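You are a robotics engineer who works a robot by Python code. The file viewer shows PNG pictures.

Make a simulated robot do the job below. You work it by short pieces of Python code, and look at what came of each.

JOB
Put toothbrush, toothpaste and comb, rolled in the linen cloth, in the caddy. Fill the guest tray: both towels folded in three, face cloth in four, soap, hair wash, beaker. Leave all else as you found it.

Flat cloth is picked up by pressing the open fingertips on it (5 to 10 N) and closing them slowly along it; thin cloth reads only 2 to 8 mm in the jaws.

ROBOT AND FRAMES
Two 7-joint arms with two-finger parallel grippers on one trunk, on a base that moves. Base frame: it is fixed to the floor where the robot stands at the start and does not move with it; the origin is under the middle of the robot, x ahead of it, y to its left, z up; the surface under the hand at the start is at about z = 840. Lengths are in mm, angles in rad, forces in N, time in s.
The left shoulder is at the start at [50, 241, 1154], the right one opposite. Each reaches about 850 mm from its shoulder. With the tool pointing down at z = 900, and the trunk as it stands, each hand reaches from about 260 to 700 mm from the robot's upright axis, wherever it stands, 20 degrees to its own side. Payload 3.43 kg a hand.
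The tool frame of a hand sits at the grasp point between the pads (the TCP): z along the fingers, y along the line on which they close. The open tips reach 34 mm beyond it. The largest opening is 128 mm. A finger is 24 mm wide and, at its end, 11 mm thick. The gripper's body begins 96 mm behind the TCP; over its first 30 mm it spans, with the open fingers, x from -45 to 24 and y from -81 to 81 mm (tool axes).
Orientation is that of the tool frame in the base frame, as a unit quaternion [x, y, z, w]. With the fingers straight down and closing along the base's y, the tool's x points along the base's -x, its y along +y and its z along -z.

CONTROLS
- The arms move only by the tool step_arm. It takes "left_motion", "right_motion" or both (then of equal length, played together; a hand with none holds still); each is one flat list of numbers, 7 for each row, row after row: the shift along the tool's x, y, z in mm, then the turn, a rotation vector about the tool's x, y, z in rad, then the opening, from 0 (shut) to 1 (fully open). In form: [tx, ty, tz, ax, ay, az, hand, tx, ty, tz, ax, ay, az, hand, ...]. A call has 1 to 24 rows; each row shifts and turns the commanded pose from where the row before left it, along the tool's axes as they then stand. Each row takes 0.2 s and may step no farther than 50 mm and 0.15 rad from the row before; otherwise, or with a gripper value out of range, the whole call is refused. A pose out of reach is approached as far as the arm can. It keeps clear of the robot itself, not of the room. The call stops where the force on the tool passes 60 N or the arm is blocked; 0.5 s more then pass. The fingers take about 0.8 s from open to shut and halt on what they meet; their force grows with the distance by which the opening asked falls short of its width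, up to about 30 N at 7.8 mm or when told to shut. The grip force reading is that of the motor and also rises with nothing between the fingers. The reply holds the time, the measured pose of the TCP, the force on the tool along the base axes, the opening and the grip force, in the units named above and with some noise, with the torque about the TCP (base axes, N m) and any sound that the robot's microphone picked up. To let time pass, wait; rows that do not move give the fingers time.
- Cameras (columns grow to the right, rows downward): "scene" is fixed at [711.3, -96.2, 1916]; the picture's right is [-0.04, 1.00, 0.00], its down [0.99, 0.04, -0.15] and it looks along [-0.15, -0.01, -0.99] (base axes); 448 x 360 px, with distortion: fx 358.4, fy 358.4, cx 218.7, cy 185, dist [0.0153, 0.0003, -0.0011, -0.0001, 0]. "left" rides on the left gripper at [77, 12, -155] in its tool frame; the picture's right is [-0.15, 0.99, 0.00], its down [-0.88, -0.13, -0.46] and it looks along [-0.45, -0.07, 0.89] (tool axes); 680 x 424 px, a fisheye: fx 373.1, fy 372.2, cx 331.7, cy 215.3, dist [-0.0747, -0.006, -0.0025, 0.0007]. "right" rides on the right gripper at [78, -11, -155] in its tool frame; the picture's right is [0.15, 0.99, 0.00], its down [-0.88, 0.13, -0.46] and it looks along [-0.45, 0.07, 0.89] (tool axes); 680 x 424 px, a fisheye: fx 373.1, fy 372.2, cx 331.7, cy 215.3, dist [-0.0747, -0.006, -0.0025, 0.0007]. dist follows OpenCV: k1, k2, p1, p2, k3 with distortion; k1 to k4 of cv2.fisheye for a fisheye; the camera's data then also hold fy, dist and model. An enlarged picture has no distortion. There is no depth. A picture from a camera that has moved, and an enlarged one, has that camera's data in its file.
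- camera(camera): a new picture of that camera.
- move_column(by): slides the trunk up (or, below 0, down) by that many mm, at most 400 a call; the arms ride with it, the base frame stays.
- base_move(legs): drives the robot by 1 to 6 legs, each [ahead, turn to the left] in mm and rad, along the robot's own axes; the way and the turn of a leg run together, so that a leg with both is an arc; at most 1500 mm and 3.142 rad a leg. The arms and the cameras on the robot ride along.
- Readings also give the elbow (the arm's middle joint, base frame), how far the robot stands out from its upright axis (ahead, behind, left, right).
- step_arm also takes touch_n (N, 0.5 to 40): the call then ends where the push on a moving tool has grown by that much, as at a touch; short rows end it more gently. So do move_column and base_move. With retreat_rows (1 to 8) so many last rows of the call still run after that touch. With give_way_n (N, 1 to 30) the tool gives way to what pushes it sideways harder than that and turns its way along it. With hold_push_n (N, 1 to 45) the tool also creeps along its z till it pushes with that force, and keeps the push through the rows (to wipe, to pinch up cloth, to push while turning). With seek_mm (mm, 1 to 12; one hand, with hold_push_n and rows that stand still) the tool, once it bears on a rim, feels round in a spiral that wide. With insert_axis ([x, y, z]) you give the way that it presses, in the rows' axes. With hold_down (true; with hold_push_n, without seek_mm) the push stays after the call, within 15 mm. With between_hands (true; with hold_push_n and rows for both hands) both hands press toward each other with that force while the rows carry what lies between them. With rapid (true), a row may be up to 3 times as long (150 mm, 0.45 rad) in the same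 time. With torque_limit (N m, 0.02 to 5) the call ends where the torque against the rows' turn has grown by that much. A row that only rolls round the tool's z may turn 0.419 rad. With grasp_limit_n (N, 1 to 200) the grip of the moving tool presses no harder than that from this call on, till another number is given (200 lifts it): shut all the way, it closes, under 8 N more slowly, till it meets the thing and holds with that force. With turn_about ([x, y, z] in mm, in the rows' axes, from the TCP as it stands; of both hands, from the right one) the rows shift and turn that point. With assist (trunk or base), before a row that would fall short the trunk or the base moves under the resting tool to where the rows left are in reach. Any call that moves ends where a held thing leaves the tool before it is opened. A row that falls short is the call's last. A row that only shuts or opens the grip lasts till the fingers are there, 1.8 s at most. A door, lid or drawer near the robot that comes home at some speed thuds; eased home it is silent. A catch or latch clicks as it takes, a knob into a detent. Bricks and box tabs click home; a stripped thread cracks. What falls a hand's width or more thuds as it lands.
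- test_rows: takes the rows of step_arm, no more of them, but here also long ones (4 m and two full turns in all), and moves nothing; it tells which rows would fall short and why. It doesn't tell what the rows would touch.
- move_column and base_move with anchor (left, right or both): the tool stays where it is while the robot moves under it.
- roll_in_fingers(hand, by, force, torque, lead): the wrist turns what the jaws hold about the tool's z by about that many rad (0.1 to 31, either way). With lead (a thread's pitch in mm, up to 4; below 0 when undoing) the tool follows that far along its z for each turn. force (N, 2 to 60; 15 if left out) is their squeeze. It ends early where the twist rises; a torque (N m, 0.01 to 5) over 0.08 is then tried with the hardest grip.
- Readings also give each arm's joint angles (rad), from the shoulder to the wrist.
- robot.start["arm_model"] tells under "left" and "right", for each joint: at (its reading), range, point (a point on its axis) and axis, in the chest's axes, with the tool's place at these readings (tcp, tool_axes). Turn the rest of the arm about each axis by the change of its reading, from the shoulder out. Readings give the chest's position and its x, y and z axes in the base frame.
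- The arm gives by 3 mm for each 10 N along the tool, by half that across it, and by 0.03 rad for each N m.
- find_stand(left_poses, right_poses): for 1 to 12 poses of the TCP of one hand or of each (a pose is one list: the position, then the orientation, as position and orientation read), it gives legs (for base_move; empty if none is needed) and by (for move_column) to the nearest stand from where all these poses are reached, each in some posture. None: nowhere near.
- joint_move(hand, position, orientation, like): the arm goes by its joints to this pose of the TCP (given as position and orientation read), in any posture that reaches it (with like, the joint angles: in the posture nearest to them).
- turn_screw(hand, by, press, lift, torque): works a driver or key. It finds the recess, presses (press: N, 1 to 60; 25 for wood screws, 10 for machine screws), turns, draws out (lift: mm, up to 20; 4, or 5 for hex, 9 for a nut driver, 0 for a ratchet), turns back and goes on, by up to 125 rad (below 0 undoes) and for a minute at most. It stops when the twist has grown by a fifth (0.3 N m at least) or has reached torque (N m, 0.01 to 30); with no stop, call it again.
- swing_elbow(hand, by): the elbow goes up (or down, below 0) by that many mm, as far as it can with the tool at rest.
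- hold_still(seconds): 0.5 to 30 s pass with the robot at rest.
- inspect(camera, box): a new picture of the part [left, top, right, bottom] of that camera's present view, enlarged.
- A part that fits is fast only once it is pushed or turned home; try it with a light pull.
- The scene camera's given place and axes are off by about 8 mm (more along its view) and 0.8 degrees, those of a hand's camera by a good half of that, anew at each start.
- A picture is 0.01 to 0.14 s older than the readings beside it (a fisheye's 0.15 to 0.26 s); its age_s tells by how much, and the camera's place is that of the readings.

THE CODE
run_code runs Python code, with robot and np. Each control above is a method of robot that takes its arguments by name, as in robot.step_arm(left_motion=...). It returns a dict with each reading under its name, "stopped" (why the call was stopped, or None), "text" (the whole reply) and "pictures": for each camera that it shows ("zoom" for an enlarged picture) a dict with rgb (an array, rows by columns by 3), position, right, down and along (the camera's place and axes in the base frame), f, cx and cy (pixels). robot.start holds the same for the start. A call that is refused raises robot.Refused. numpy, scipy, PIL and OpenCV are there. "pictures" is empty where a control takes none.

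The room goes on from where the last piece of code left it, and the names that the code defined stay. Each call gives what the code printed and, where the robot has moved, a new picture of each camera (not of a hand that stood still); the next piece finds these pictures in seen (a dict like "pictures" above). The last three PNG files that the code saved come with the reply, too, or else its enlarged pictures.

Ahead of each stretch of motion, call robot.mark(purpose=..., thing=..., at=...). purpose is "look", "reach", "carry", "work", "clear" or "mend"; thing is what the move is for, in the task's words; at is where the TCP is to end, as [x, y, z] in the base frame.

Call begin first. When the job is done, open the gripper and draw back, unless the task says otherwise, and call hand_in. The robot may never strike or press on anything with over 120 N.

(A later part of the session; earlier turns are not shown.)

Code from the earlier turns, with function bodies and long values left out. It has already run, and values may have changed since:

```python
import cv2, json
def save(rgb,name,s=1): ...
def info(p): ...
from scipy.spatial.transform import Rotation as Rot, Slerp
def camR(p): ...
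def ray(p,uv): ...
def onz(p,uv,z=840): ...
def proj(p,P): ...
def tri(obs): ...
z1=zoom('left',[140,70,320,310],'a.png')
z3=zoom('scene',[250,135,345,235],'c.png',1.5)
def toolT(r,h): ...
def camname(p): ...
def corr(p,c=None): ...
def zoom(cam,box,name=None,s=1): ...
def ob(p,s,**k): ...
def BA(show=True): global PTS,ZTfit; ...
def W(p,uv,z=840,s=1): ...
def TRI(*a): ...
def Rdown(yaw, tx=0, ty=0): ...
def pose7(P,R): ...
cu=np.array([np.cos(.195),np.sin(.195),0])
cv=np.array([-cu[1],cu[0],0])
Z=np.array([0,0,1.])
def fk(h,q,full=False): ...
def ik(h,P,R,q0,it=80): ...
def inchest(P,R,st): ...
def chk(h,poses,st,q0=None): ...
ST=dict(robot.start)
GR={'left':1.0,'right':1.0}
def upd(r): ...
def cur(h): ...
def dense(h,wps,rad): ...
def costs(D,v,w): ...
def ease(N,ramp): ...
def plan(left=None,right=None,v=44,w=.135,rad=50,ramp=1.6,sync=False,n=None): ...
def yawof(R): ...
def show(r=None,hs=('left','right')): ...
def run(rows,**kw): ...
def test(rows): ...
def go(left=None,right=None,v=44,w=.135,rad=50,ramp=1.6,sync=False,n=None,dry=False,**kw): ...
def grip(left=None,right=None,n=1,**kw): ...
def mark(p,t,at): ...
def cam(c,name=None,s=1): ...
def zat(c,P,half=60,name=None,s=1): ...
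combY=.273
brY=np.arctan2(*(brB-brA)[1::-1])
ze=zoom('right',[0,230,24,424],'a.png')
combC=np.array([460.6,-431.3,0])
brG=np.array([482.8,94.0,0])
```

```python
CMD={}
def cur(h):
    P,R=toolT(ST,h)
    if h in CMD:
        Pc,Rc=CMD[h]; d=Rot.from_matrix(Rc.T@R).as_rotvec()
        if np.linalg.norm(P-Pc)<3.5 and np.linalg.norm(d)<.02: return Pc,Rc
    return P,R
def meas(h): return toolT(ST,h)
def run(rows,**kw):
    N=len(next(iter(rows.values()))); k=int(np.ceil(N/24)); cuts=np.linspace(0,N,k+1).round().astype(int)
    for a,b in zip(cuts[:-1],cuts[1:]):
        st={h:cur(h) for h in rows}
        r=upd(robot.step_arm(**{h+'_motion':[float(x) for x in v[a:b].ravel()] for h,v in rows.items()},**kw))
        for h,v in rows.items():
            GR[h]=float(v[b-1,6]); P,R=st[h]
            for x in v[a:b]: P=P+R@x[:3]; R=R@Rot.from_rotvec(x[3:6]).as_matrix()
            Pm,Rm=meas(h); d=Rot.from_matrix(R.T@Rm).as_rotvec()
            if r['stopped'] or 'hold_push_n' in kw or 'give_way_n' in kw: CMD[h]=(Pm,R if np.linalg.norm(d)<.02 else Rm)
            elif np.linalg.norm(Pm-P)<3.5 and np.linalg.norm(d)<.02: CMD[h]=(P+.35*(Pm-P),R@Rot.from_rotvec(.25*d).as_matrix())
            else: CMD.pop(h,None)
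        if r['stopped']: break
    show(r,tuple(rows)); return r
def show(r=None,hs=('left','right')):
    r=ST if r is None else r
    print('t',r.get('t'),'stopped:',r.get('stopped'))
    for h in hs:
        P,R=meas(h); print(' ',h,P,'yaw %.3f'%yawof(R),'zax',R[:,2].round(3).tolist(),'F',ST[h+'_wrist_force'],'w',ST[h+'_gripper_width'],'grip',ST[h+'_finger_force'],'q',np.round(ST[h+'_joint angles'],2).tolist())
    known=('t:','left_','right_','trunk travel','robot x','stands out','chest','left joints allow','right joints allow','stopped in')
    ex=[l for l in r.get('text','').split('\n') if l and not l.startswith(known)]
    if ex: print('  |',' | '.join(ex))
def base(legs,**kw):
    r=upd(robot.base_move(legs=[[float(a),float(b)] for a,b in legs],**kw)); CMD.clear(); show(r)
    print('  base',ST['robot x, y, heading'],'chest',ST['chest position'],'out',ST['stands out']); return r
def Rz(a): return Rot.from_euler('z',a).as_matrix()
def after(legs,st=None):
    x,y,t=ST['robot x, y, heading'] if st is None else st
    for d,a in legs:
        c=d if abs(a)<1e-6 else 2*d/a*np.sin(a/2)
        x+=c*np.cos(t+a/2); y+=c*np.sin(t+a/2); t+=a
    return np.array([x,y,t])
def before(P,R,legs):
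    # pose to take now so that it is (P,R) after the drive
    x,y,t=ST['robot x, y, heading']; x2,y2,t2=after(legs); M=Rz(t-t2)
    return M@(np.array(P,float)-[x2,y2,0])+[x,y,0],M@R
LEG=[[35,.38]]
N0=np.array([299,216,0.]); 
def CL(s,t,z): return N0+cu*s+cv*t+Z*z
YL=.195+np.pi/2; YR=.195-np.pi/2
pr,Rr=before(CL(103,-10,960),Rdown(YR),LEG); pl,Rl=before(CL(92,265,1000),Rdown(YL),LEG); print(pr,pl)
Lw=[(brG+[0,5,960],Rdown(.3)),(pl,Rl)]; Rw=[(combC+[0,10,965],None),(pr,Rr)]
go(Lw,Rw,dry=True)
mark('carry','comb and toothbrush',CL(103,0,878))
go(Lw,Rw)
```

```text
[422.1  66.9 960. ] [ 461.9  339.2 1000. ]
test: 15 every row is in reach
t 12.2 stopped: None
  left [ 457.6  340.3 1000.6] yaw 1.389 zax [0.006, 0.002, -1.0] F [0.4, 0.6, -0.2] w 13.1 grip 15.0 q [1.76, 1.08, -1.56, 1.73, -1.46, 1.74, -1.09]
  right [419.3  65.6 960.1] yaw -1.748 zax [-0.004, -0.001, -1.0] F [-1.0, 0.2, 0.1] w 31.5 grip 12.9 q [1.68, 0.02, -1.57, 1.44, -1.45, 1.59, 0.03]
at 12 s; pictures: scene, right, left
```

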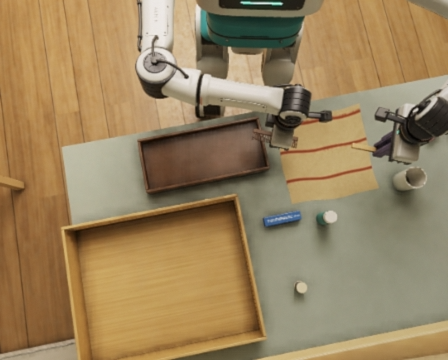

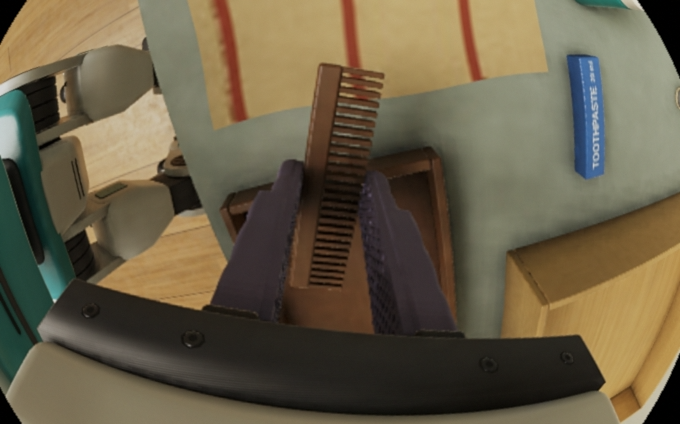

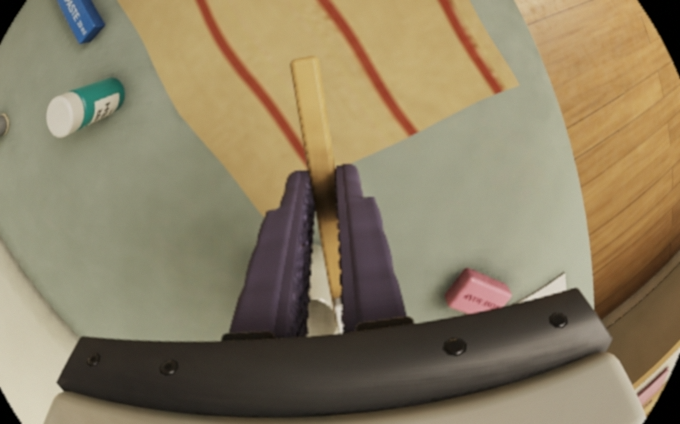

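```python
zg=zoom('left',[620,230,680,424],'a.png'); print(info(zg))
zh=zoom('right',[520,20,680,200],'b.png')
mark('carry','comb and toothbrush',CL(103,-10,960))
base(LEG)
zi=zoom('left',[560,150,680,424],'c.png')
```

```text
{'position': [430.5, 265.0, 1155.1], 'right': [-0.9472, 0.3204, -0.0021], 'down': [0.2838, 0.842, 0.4588], 'along': [0.1488, 0.434, -0.8886], 'f': 325.3, 'cx': -17.9, 'cy': -17.9, 'age_s': 0.237, 'cam': 'left'}
t 13.9 stopped: None
  left [ 333.7  492.  1000.1] yaw 1.769 zax [0.002, -0.001, -1.0] F [-0.6, -0.2, 0.8] w 13.1 grip 14.9 q [1.76, 1.08, -1.56, 1.73, -1.45, 1.73, -1.1]
  right [400.3 223.9 959.3] yaw -1.365 zax [-0.005, -0.003, -1.0] F [0.2, -0.5, 0.0] w 31.5 grip 13.1 q [1.68, 0.02, -1.57, 1.45, -1.46, 1.59, 0.03]
  base [37.5, 5.9, 0.38] chest [35.3, 6.3, 1151.4] out [526.0, 280.0, 567.0, 295.0]
at 14 s; pictures: scene, right, left, a.png, b.png, c.png
```

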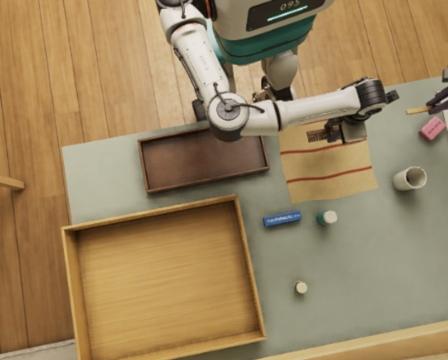

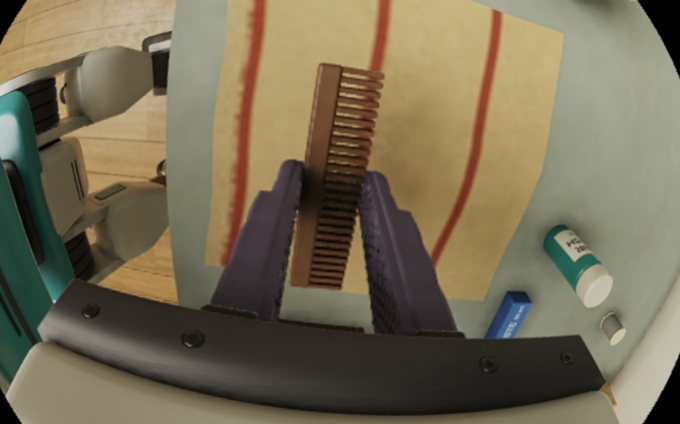

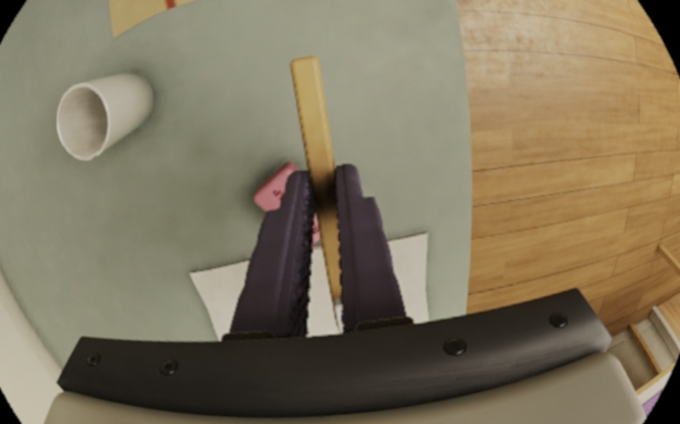

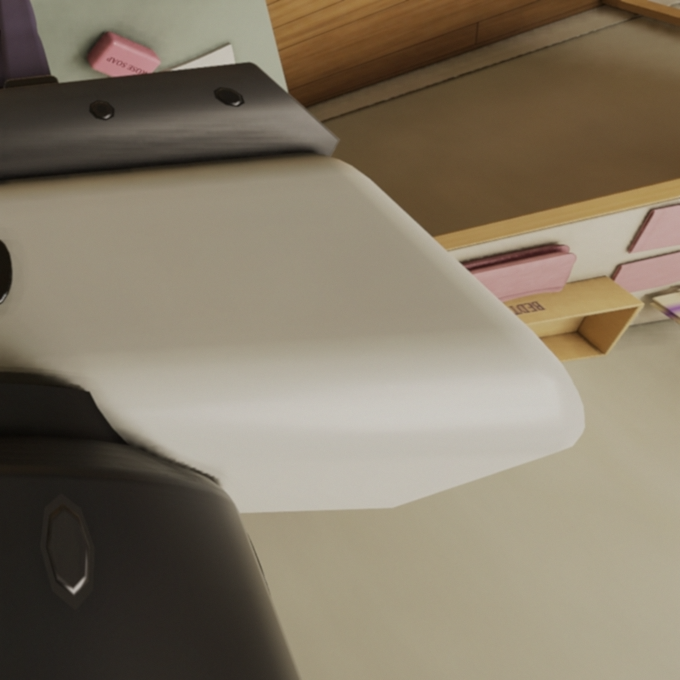

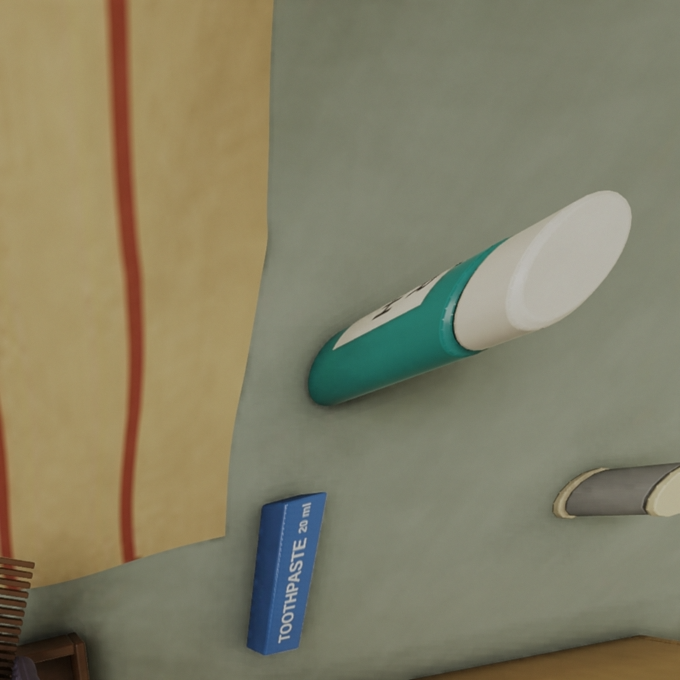

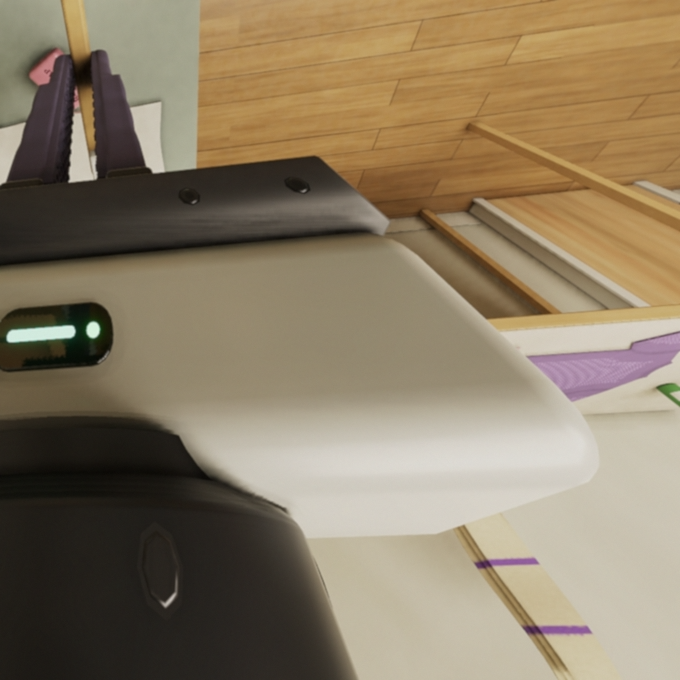

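```python
def ortho(p,org,ang,ur,vr,z=841,res=1.0,grid=50,name=None,marks=()):
    # top view: u (ahead) grows upward, v (left) grows leftward
    q=corr(p); a=np.array([np.cos(ang),np.sin(ang),0]); b=np.array([-a[1],a[0],0])
    us=np.arange(ur[1],ur[0],-res); vs=np.arange(vr[1],vr[0],-res); V,U=np.meshgrid(vs,us)
    P=np.array([org[0],org[1],z])+U[...,None]*a+V[...,None]*b
    m=proj(q,P.reshape(-1,3)).reshape(U.shape+(2,)).astype(np.float32)
    im=cv2.remap(p['rgb'],m[...,0],m[...,1],cv2.INTER_CUBIC)
    ov=im.copy()
    if grid:
        for u in np.arange(np.ceil(ur[0]/grid)*grid,ur[1],grid):
            y=int(round((ur[1]-u)/res)); cv2.line(ov,(0,y),(im.shape[1],y),(0,255,255),1); cv2.putText(im,str(int(u)),(2,y-2),0,.38,(255,255,255),1); cv2.putText(ov,str(int(u)),(2,y-2),0,.38,(255,255,255),1)
        for v in np.arange(np.ceil(vr[0]/grid)*grid,vr[1],grid):
            x=int(round((vr[1]-v)/res)); cv2.line(ov,(x,0),(x,im.shape[0]),(0,255,255),1); cv2.putText(im,str(int(v)),(x+2,10),0,.38,(255,255,255),1); cv2.putText(ov,str(int(v)),(x+2,10),0,.38,(255,255,255),1)
        im=cv2.addWeighted(im,.72,ov,.28,0)
    for u,v in marks: cv2.circle(im,(int((vr[1]-v)/res),int((ur[1]-u)/res)),3,(255,0,255),-1)
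    if name: save(im,name)
    return im
pR=cam('right'); pS=zoom('scene',[265,95,395,215])
ortho(pR,N0,.195,(-40,400),(-200,200),841,.6,name='a.png'); ortho(pS,N0,.195,(-40,400),(-200,200),841,.6,name='b.png')
zj=zoom('scene',[290,310,448,360],'c.png',2)
```

```text
at 14 s; pictures: a.png, b.png, c.png
```

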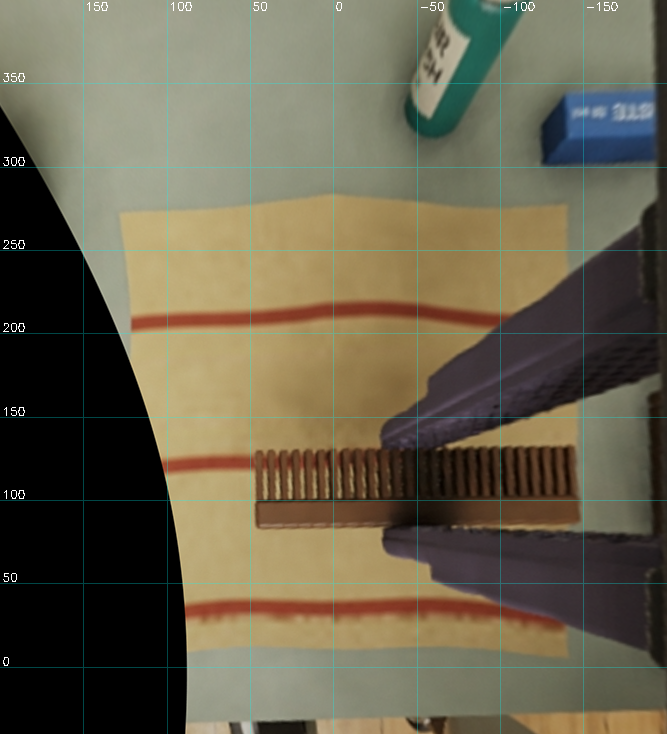

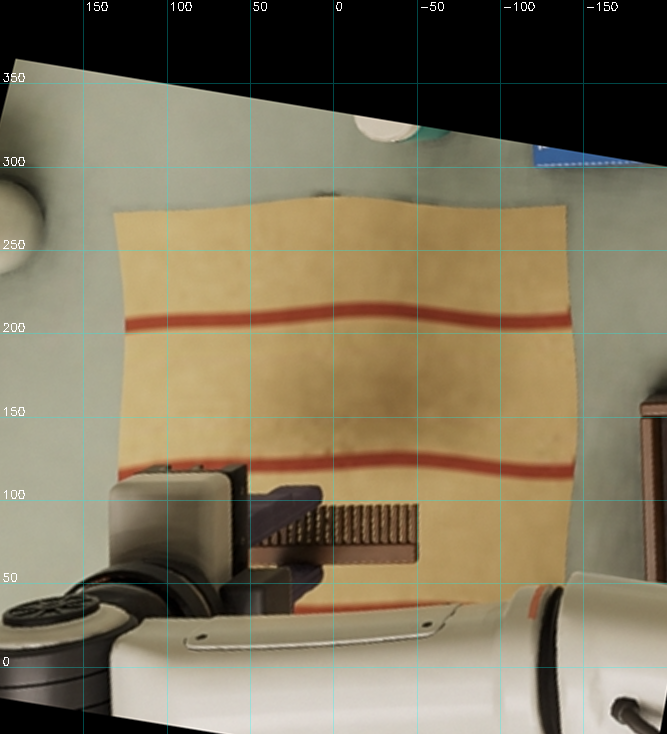

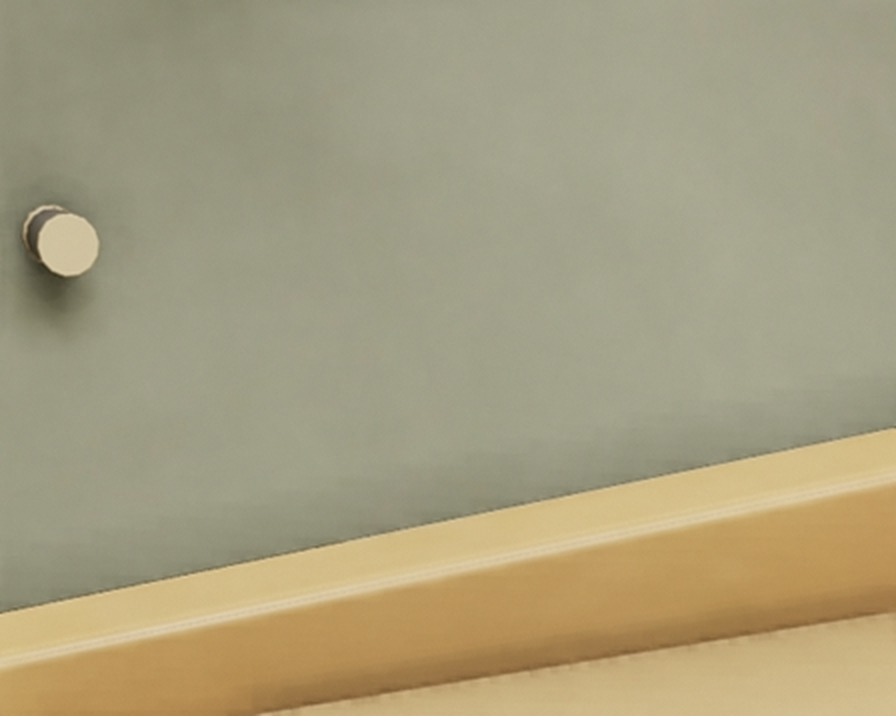

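```python
mark('carry','comb',CL(111,-6,877))
go(right=[(CL(111,-6,884),Rdown(YR))],v=28)
go(right=[(CL(111,-6,873),None)],v=2,ramp=0,touch_n=2)
```

```text
t 15.1 stopped: None
  right [407.4 231.3 883.5] yaw -1.373 zax [0.003, 0.003, -1.0] F [0.0, -0.2, -0.8] w 31.5 grip 12.6 q [1.56, 0.0, -1.67, 1.41, -1.57, 1.47, 0.02]
t 16.9 stopped: stopped in row 6 (right hand): the force on the tool changed by as much as was asked; the commanded pose now lies on the row's line, as far along as the tool got
  right [409.2 232.2 874.9] yaw -1.373 zax [0.003, 0.003, -1.0] F [-0.5, 0.4, 1.0] w 31.5 grip 13.1 q [1.55, 0.0, -1.68, 1.4, -1.58, 1.46, 0.01]
at 17 s; pictures: scene, right
```

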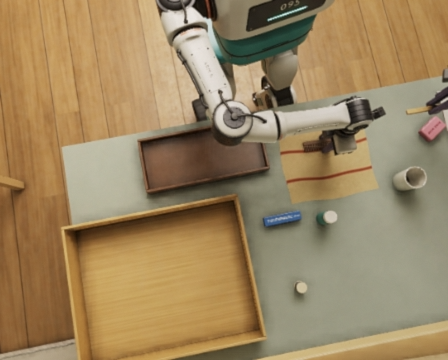

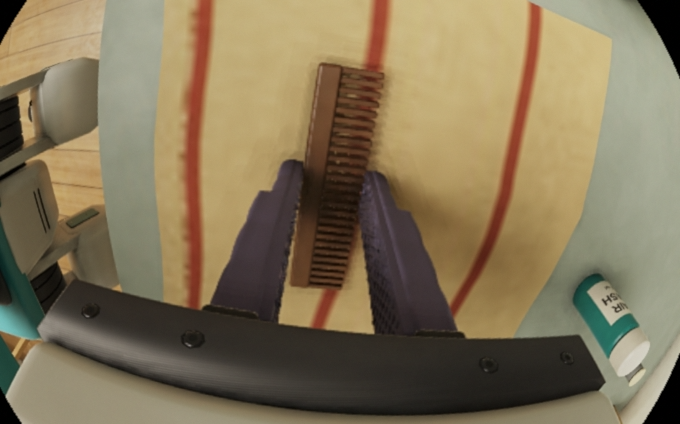

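```python
mark('clear','comb',CL(111,-6,930))
P,R=cur('right')
go(right=[(P+[0,0,1.5],None,0)],v=10,ramp=0)
grip(right=42)
pasteC=np.array([643.7,101.3,0]); pasteY=.229
mark('reach','toothpaste (right), toothbrush onto the linen (left)',pasteC+[0,0,883.5])
Rw=[(CL(111,-6,950),None,44),(pasteC+[-10,0,960],Rdown(pasteY-np.pi/2),48),(pasteC+[0,0,915],None,48)]
Lw=[(CL(95,230,985),None),(CL(99.5,60,950),None),(CL(99.5,-19,905),Rdown(YL))]
rows=plan(Lw,Rw,v=36); test(rows)
# clearance between the two hands along the way
def trace(h,rows):
    P,R=cur(h); o=[]
    for x in rows: P=P+R@x[:3]; R=R@Rot.from_rotvec(x[3:6]).as_matrix(); o.append((P,R))
    return o
for (a,Ra),(b,Rb) in zip(trace('left',rows['left']),trace('right',rows['right'])):
    ca=a+Ra@[77,12,-155]; cb=b+Rb@[78,-11,-155]; print(a,b,round(np.linalg.norm(ca-cb)),round(np.linalg.norm((ca-b)[:2])))
```

```text
t 17.3 stopped: None
  right [409.4 230.5 875.6] yaw -1.373 zax [0.003, 0.003, -1.0] F [0.3, 0.2, 0.0] w 31.5 grip 12.4 q [1.55, 0.0, -1.68, 1.41, -1.58, 1.46, 0.02]
t 18.3 stopped: None
  right [408.8 230.  876.8] yaw -1.373 zax [0.003, 0.003, -1.0] F [0.6, -0.1, -0.1] w 42.3 grip 0.1 q [1.55, 0.0, -1.68, 1.4, -1.57, 1.46, 0.01]
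test: 12 every row is in reach
[336.9 484.9 996.6] [409.1 231.1 886.9] 156 189
[345.9 461.4 987.1] [409.3 231.2 918.5] 110 164
[353.2 434.5 979.9] [425.1 222.3 945.1] 82 151
[359.5 407.2 973.8] [453.5 205.9 952. ] 84 153
[365.7 379.7 968.1] [482.6 188.9 953.3] 96 160
[371.9 352.2 962.3] [511.8 172.  954.6] 113 171
[378.  324.9 956. ] [540.9 155.1 955.9] 133 184
[383.9 298.  947.5] [570.1 138.2 957.2] 156 201
[389.3 272.1 936.4] [599.2 121.3 958.2] 180 219
[394.2 247.3 922.8] [628.  105.6 951.9] 205 239
[398.8 224.3 909.4] [641.4 101.3 925.3] 214 244
[400.3 216.6 905. ] [643.7 101.3 915. ] 215 243
at 18 s; pictures: scene, right
```

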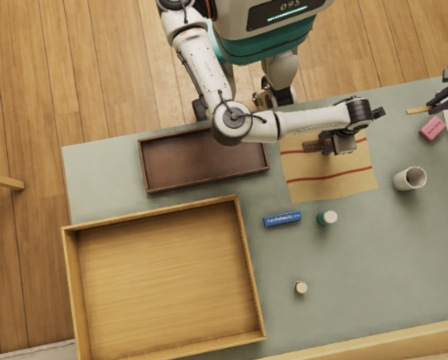

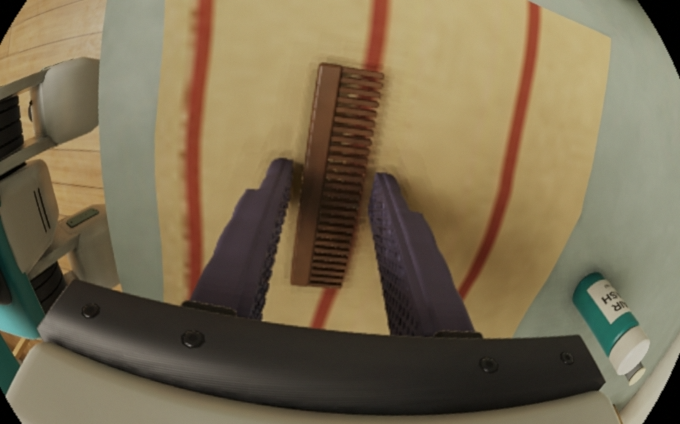

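```python
def delay(rows,h,k):
    o={}
    for g,v in rows.items():
        z=np.zeros((k,7))
        if g==h: z[:,6]=GR[g]; o[g]=np.vstack([z,v])
        else: z[:,6]=v[-1,6]; o[g]=np.vstack([v,z])
    return o
rows=delay(rows,'left',2)
run(rows)
za=zat('left',CL(111,-6,845),150,'a.png'); zb=zat('right',pasteC+[0,0,860],130,'b.png')
```

```text
t 21.6 stopped: None
  left [400.5 216.6 904. ] yaw 1.769 zax [0.004, -0.001, -1.0] F [-0.7, 0.7, -0.1] w 13.1 grip 14.5 q [1.59, 0.42, -1.63, 1.81, -1.57, 1.52, -0.37]
  right [642.2 100.4 914.3] yaw -1.341 zax [-0.001, -0.002, -1.0] F [0.4, 0.1, 0.7] w 47.4 grip 0.2 q [1.59, 0.29, -1.61, 0.96, -1.53, 1.55, -0.74]
at 22 s; pictures: scene, right, left, a.png, b.png
```

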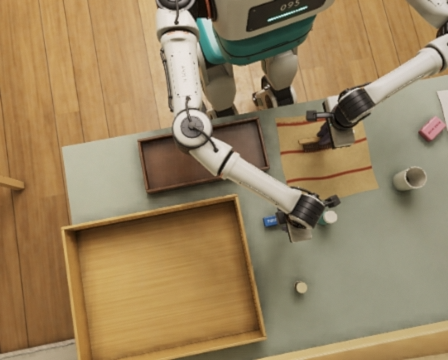

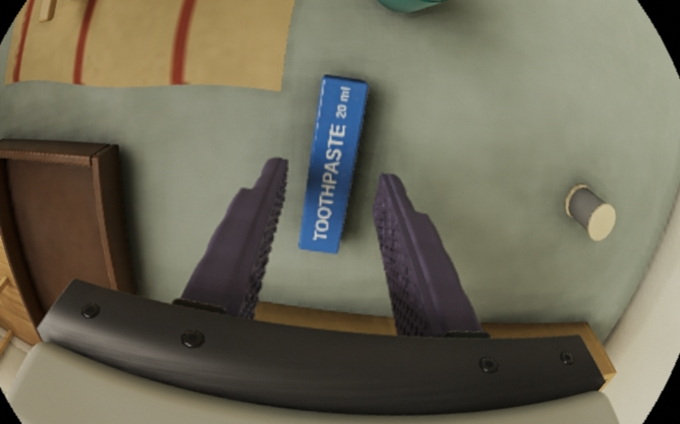

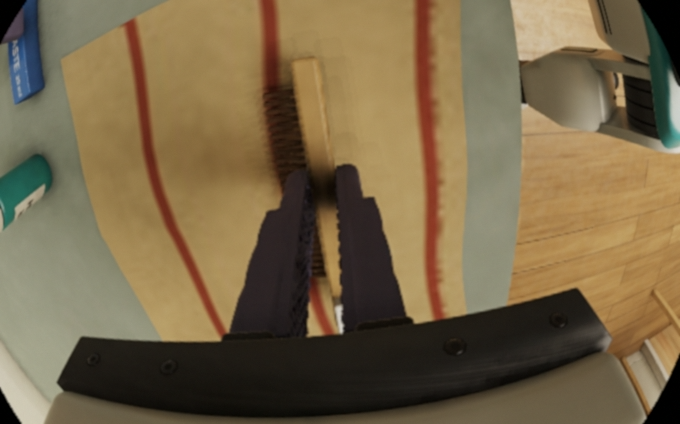

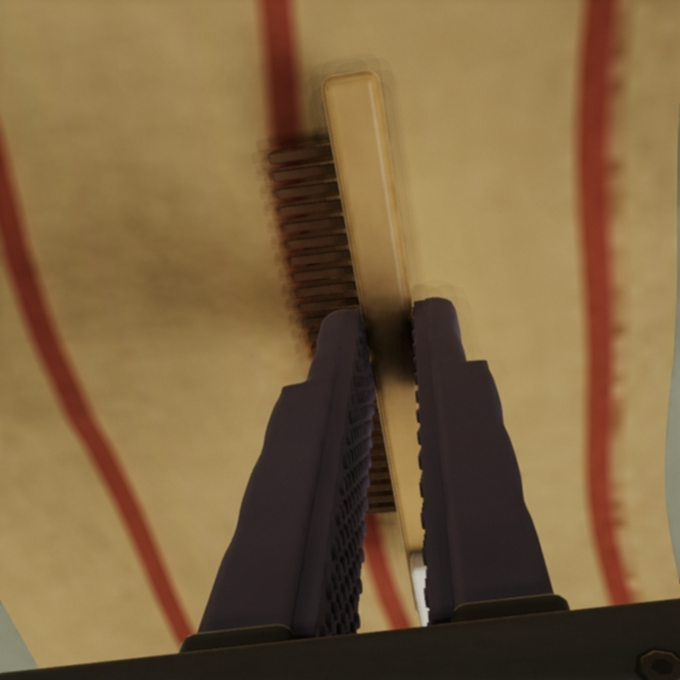

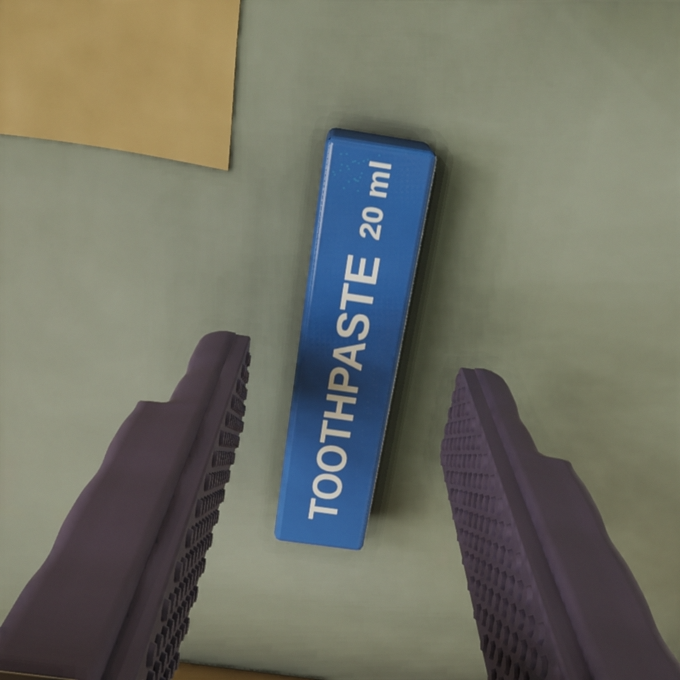

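```python
def st(P): 
    d=np.array(P,float).reshape(-1,3)-N0; return np.c_[d@cu,d@cv,d[:,2]]
print('comb far corner',st(W(za,[[268,150]],846)),'paste',W(zb,[[326,140],[436,155],[362,548],[275,540]],860), W(zb,[[326,140],[436,155],[362,548],[275,540]],860).mean(0))
print(TRI((zb,(275,540),1),(z3,(152,446),1.5),(z1,(297,600),1)))
mark('carry','toothbrush',CL(99.5,-19,882))
go([(CL(99.5,-19,887),Rdown(YL))],[(pasteC+[0,0,883.5],Rdown(pasteY-np.pi/2),46)],v=18)
go([(CL(99.5,-19,877),None)],v=2,ramp=0,touch_n=2)
```

```text
comb far corner [[126.3 -72.9 846. ]] paste [[619.8 150.5 860. ]
 [644.4 157.  860. ]
 [669.6  51.9 860. ]
 [645.4  45.  860. ]] [644.8 101.1 860. ]
(array([644.8,  44.9, 857.9]), [1.3, 0.5, 1.1])
t 23.2 stopped: None
  left [400.2 216.5 887.6] yaw 1.769 zax [0.002, -0.001, -1.0] F [0.1, -0.5, 0.2] w 13.1 grip 15.1 q [1.56, 0.42, -1.65, 1.8, -1.6, 1.49, -0.37]
  right [642.4 101.8 883.3] yaw -1.347 zax [-0.002, 0.001, -1.0] F [0.6, 0.4, -0.3] w 46.2 grip 0.0 q [1.54, 0.28, -1.63, 0.95, -1.56, 1.5, -0.75]
t 24.5 stopped: stopped in row 4 (left hand): the force on the tool changed by as much as was asked; the commanded pose now lies on the row's line, as far along as the tool got
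  left [401.9 215.6 883.3] yaw 1.769 zax [0.002, -0.001, -1.0] F [-0.8, 0.4, 0.7] w 13.1 grip 14.9 q [1.56, 0.42, -1.65, 1.8, -1.6, 1.48, -0.37]
at 25 s; pictures: scene, right, left
```

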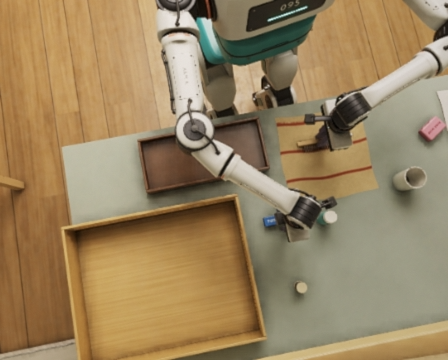

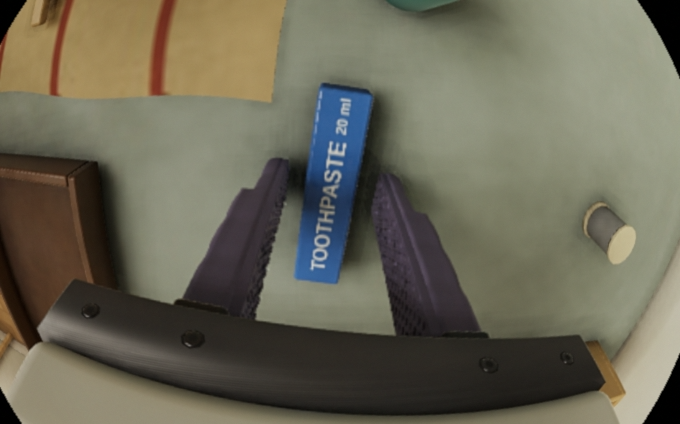

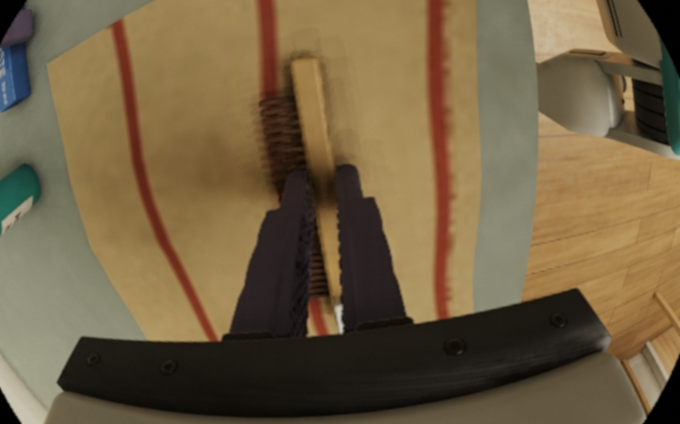

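```python
mark('clear','toothbrush',CL(30,215,930))
grip(22,0,grasp_limit_n=15)
mark('carry','toothpaste',CL(121,-6,892))
Lw=[(CL(100,-19,935),None,24),(CL(40,215,950),None,50)]
Rw=[(pasteC+[0,0,945],None),(CL(150,-20,945),Rdown(YR)),(CL(122,-6,915),None)]
rows=delay(plan(Lw,Rw,v=36),'right',1); test(rows)
m=min(np.linalg.norm(a+Ra@[77,12,-155]-b-Rb@[78,-11,-155]) for (a,Ra),(b,Rb) in zip(trace('left',rows['left']),trace('right',rows['right']))); print(m)
if m>75: run(rows)
zb=zat('right',CL(111,-6,845),150,'b.png'); za=zat('left',CL(111,-6,845),120,'a.png')
```

```text
t 26.3 stopped: None
  left [400.2 215.8 883.5] yaw 1.769 zax [0.002, -0.001, -1.0] F [0.8, -0.2, -1.5] w 22.3 grip 0.1 q [1.56, 0.42, -1.65, 1.8, -1.61, 1.48, -0.37]
  right [642.4 101.8 883.3] yaw -1.347 zax [-0.001, -0.002, -1.0] F [0.0, 0.2, 0.2] w 25.3 grip 14.9 q [1.54, 0.28, -1.63, 0.95, -1.56, 1.5, -0.75]
test: 12 every row is in reach
111.71894539695546
t 29.2 stopped: None
  left [297.7 436.2 950.6] yaw 1.768 zax [0.003, 0.0, -1.0] F [-0.6, 0.6, 1.1] w 49.6 grip 0.0 q [1.67, 1.15, -1.56, 2.01, -1.49, 1.64, -0.89]
  right [419.7 236.  915.8] yaw -1.374 zax [-0.006, 0.002, -1.0] F [0.2, 0.2, -0.6] w 24.9 grip 14.3 q [1.6, -0.0, -1.6, 1.35, -1.53, 1.54, -0.03]
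at 29 s; pictures: scene, right, left, b.png, a.png
```

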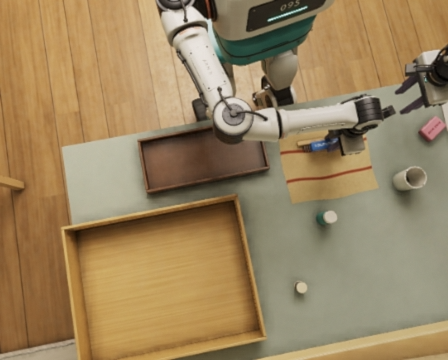

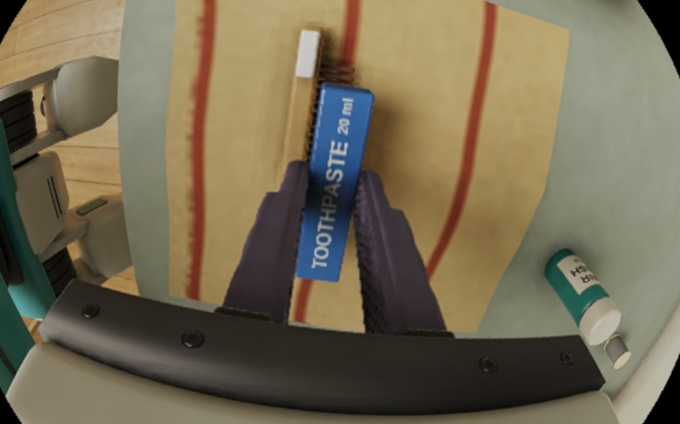

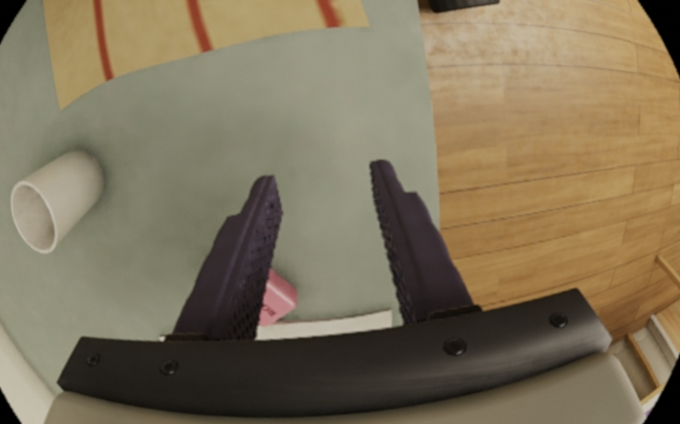

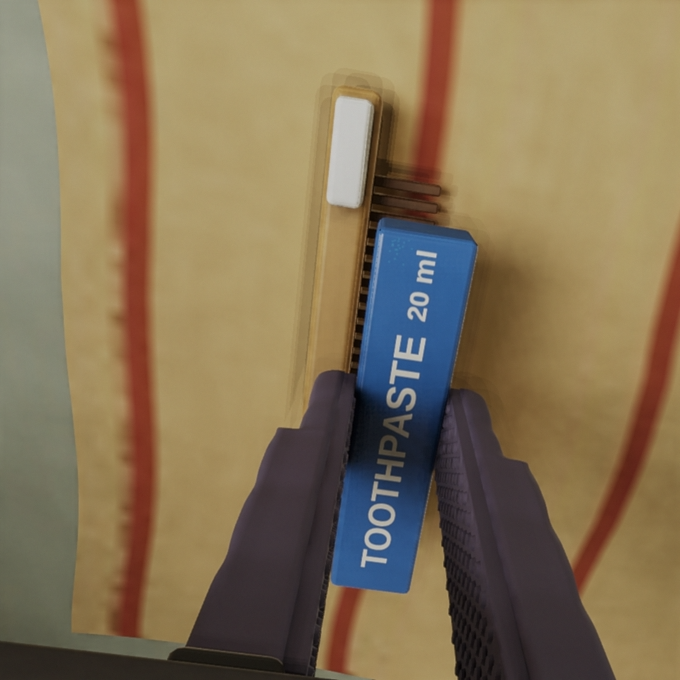

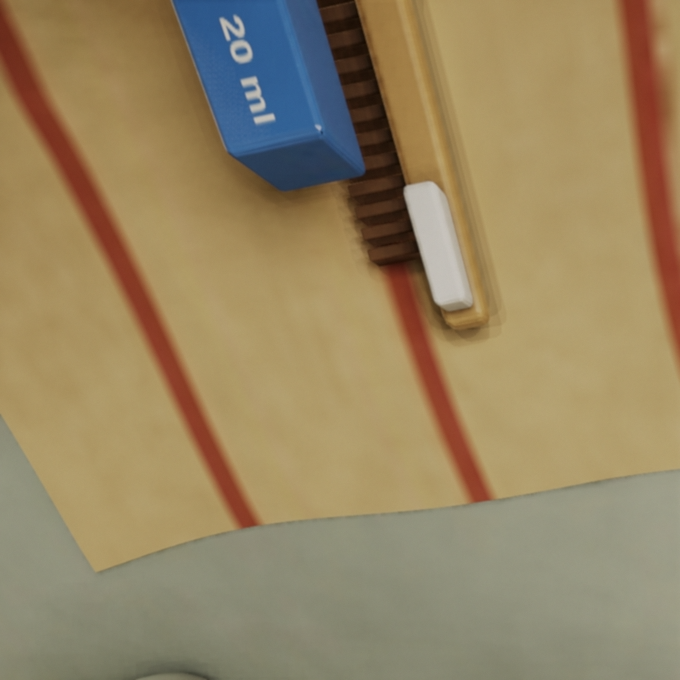

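```python
print('brush far edge',st(W(zb,[[382,92],[352,365]],854)),'near',st(W(zb,[[332,88],[305,395]],854)),'comb far',st(W(zb,[[442,190]],847)))
print('paste',st(W(zb,[[378,228],[476,243],[408,592],[332,586]],860+32.5)))
go(right=[(CL(121,-6,896),Rdown(YR))],v=12)
go(right=[(CL(121,-6,887),None)],v=2,ramp=0,touch_n=2)
zb=zat('right',CL(111,-6,845),150,'b.png')
```

```text
brush far edge [[106.3  80.1 854. ]
 [108.2   1.6 854. ]] near [[ 92.7  78.9 854. ]
 [ 94.  -11.2 854. ]] comb far [[127.8  57.8 847. ]]
paste [[110.8  49.7 892.5]
 [135.2  50.  892.5]
 [136.2 -57.1 892.5]
 [112.1 -58.6 892.5]]
t 30.3 stopped: None
  right [419.3 234.4 896. ] yaw -1.373 zax [0.004, 0.002, -1.0] F [0.0, 0.0, -1.0] w 24.9 grip 14.8 q [1.57, 0.0, -1.63, 1.36, -1.56, 1.51, -0.02]
t 31.6 stopped: stopped in row 4 (right hand): the force on the tool changed by as much as was asked; the commanded pose now lies on the row's line, as far along as the tool got
  right [419.3 233.9 891.9] yaw -1.373 zax [0.004, -0.001, -1.0] F [-0.3, -0.6, 0.1] w 24.9 grip 14.3 q [1.57, 0.0, -1.64, 1.37, -1.56, 1.51, -0.02]
at 32 s; pictures: scene, right, b.png
```

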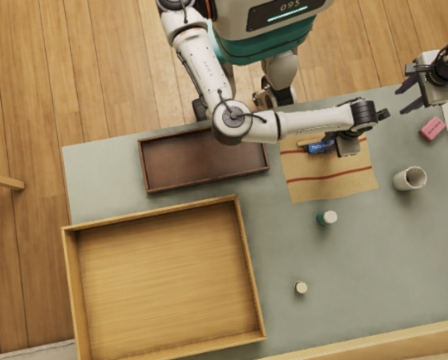

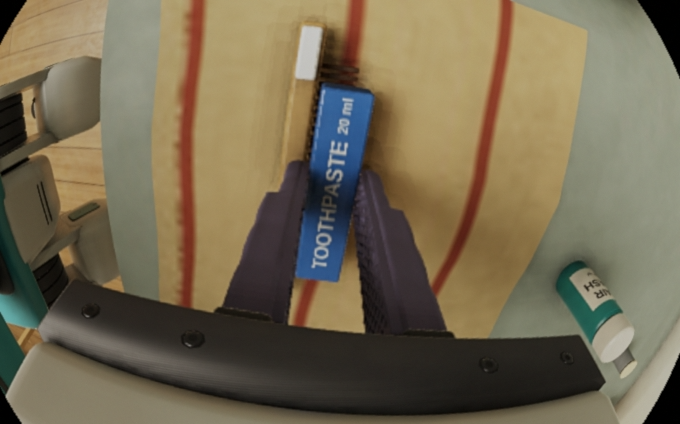

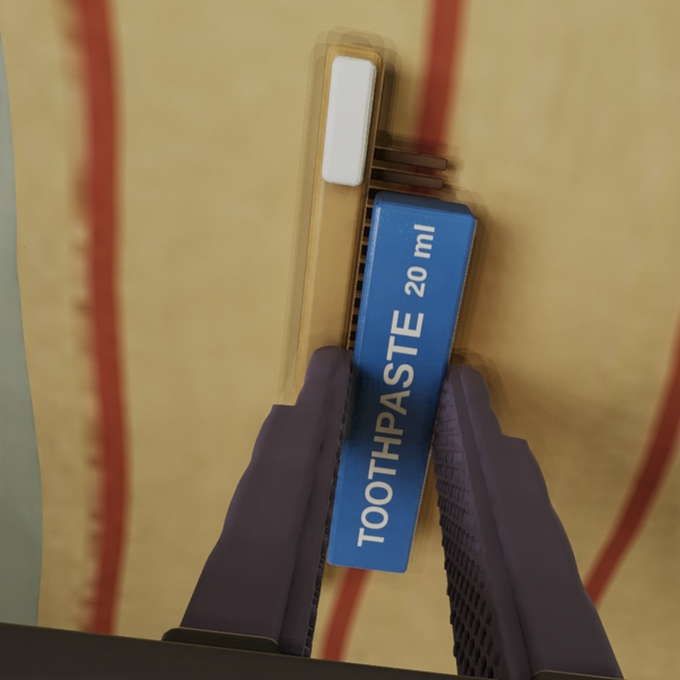

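```python
mark('clear','toothpaste',CL(121,-6,940))
grip(right=35)
mark('reach','linen cloth near hem',CL(37,-120,875))
TL,TR=107,-119
Rw=[(CL(121,-6,935),None,37),(CL(37,TR,935),None,46),(CL(37,TR,905),None,46)]
Lw=[(CL(37,TL,930),Rdown(YL),46),(CL(37,TL,905),None,46)]
rows=delay(plan(Lw,Rw,v=32),'left',2); test(rows)
m=min(np.linalg.norm(a+Ra@[77,12,-155]-b-Rb@[78,-11,-155]) for (a,Ra),(b,Rb) in zip(trace('left',rows['left']),trace('right',rows['right']))); print(m)
if m>62: run(rows)
zb=zat('right',CL(37,TR,841),170,'b.png'); za=zat('left',CL(37,TL,841),170,'a.png'); zs=zoom('scene',[255,75,415,215],'c.png',2)
```

```text
t 32.3 stopped: None
  right [419.2 233.9 891.9] yaw -1.373 zax [0.004, -0.001, -1.0] F [-0.5, 0.7, 0.2] w 35.0 grip 0.0 q [1.57, 0.0, -1.64, 1.37, -1.56, 1.51, -0.02]
test: 10 every row is in reach
70.9767161441475
t 35.3 stopped: None
  left [315.1 328.7 906. ] yaw 1.769 zax [0.0, -0.0, -1.0] F [-0.1, 0.0, -0.7] w 46.0 grip 0.1 q [1.58, 0.9, -1.61, 2.12, -1.58, 1.54, -0.53]
  right [358.  104.4 906.5] yaw -1.379 zax [-0.003, -0.003, -1.0] F [0.1, -0.5, -1.3] w 46.2 grip 0.1 q [1.59, 0.35, -1.62, 2.02, -1.57, 1.52, 0.29]
at 35 s; pictures: scene, right, left, b.png, a.png, c.png
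```

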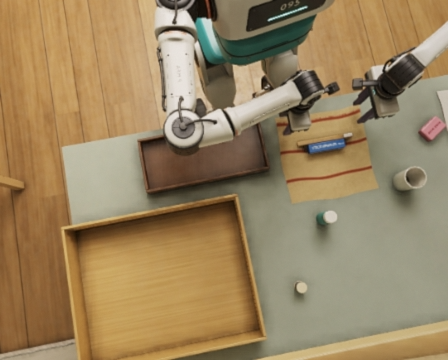

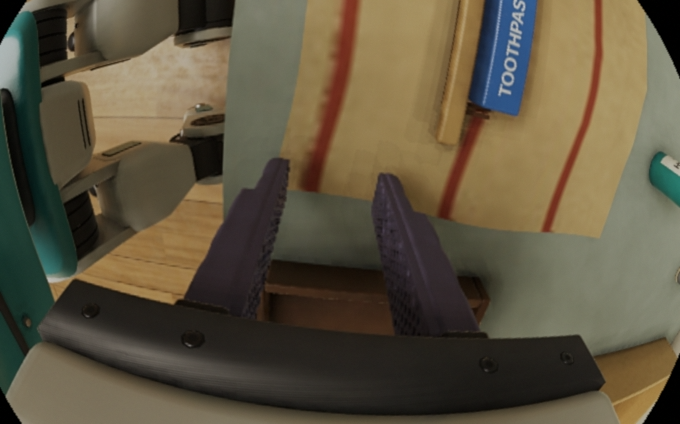

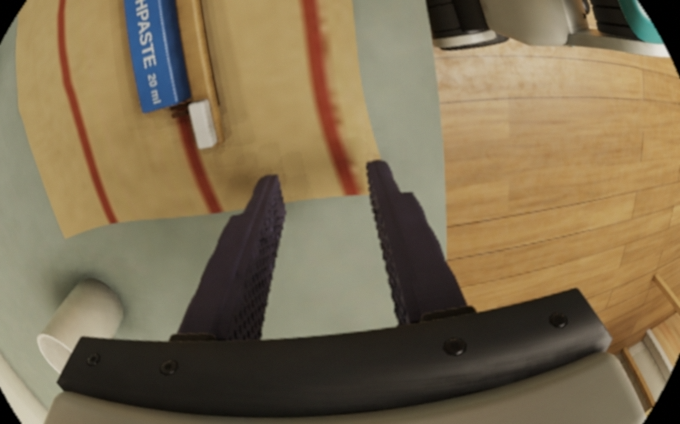

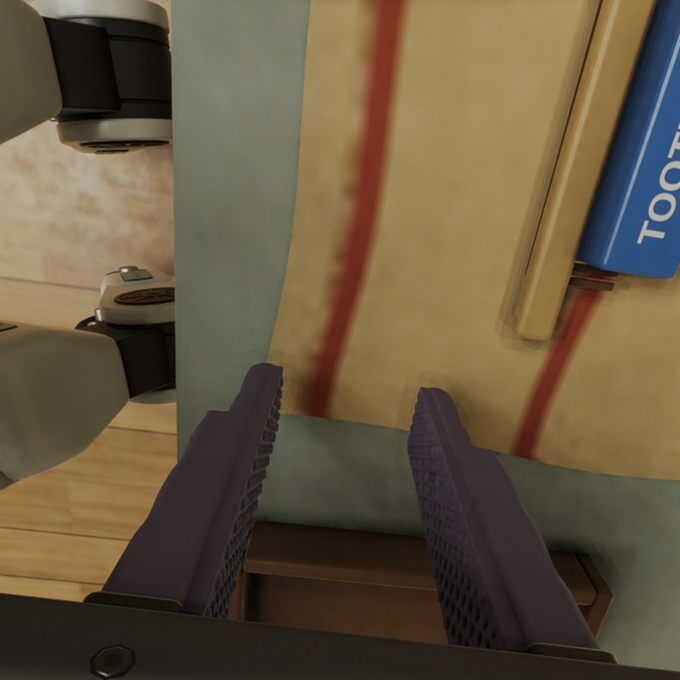

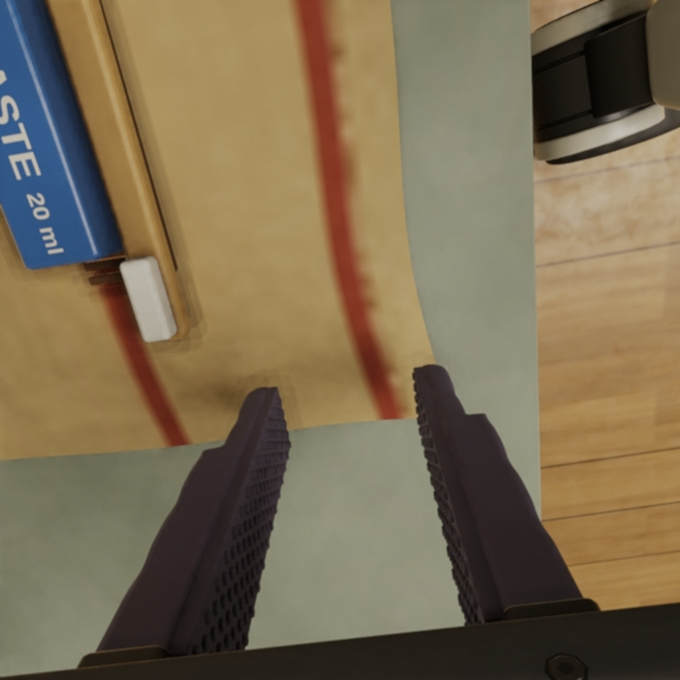

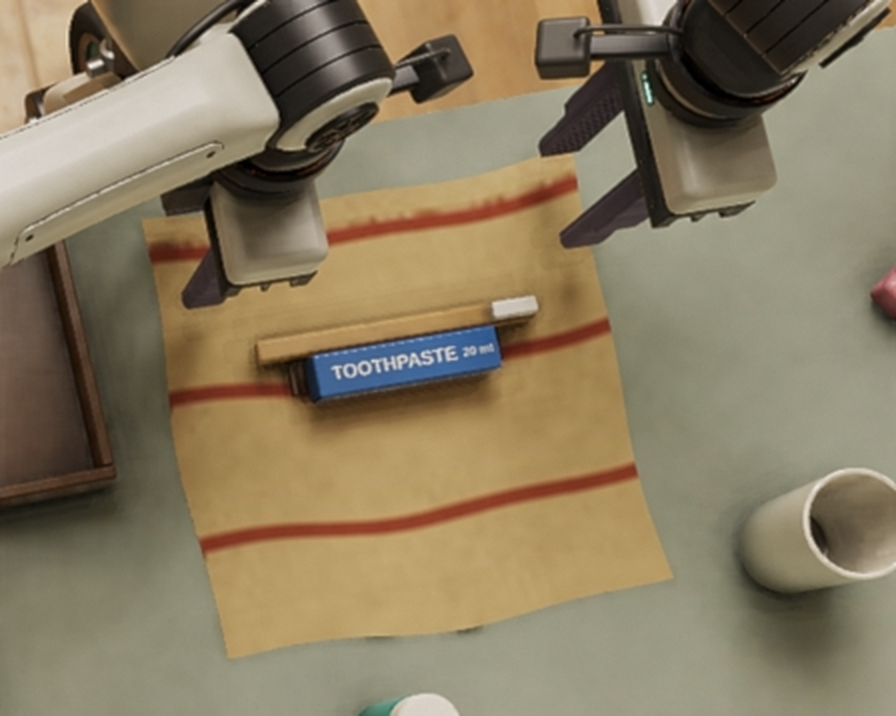

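```python
print(st(W(zb,[[275,360],[290,260],[300,415]],841)),st(W(za,[[428,360],[405,220],[400,418]],841)))
go([(CL(36,TL,877),Rdown(YL),46)],[(CL(36,TR,877),Rdown(YR),46)],v=16)
def still(hs,n,**kw): return run({h:np.array([[0,0,0,0,0,0,GR[h]]]*n) for h in hs},**kw)
mark('work','pinch the linen hem',CL(59,TR,874))
still(('left','right'),5,hold_push_n=6,grasp_limit_n=200)
```

```text
[[   9.6 -117.   841. ]
 [  11.4  -78.8  841. ]
 [  22.  -138.8  841. ]] [[  4.7 103.7 841. ]
 [  8.5  50.8 841. ]
 [ 18.4 127.2 841. ]]
t 36.5 stopped: None
  left [313.9 329.1 877.7] yaw 1.769 zax [0.0, -0.0, -1.0] F [0.4, -0.7, -0.5] w 46.0 grip 0.2 q [1.52, 0.89, -1.64, 2.12, -1.66, 1.49, -0.53]
  right [356.1 107.  878.4] yaw -1.379 zax [-0.003, -0.003, -1.0] F [-0.3, -0.6, -0.1] w 46.2 grip 0.0 q [1.54, 0.34, -1.67, 2.01, -1.64, 1.49, 0.29]
t 37.7 stopped: None
  left [315.  327.9 875.3] yaw 1.768 zax [-0.002, 0.001, -1.0] F [-0.4, 0.9, 7.7] w 46.0 grip 0.1 q [1.51, 0.89, -1.65, 2.11, -1.66, 1.49, -0.53]
  right [357.1 107.7 876.2] yaw -1.379 zax [-0.003, -0.003, -1.0] F [0.7, 0.3, 4.7] w 45.8 grip 0.1 q [1.54, 0.34, -1.67, 2.01, -1.65, 1.48, 0.29]
at 38 s; pictures: scene, right, left
```

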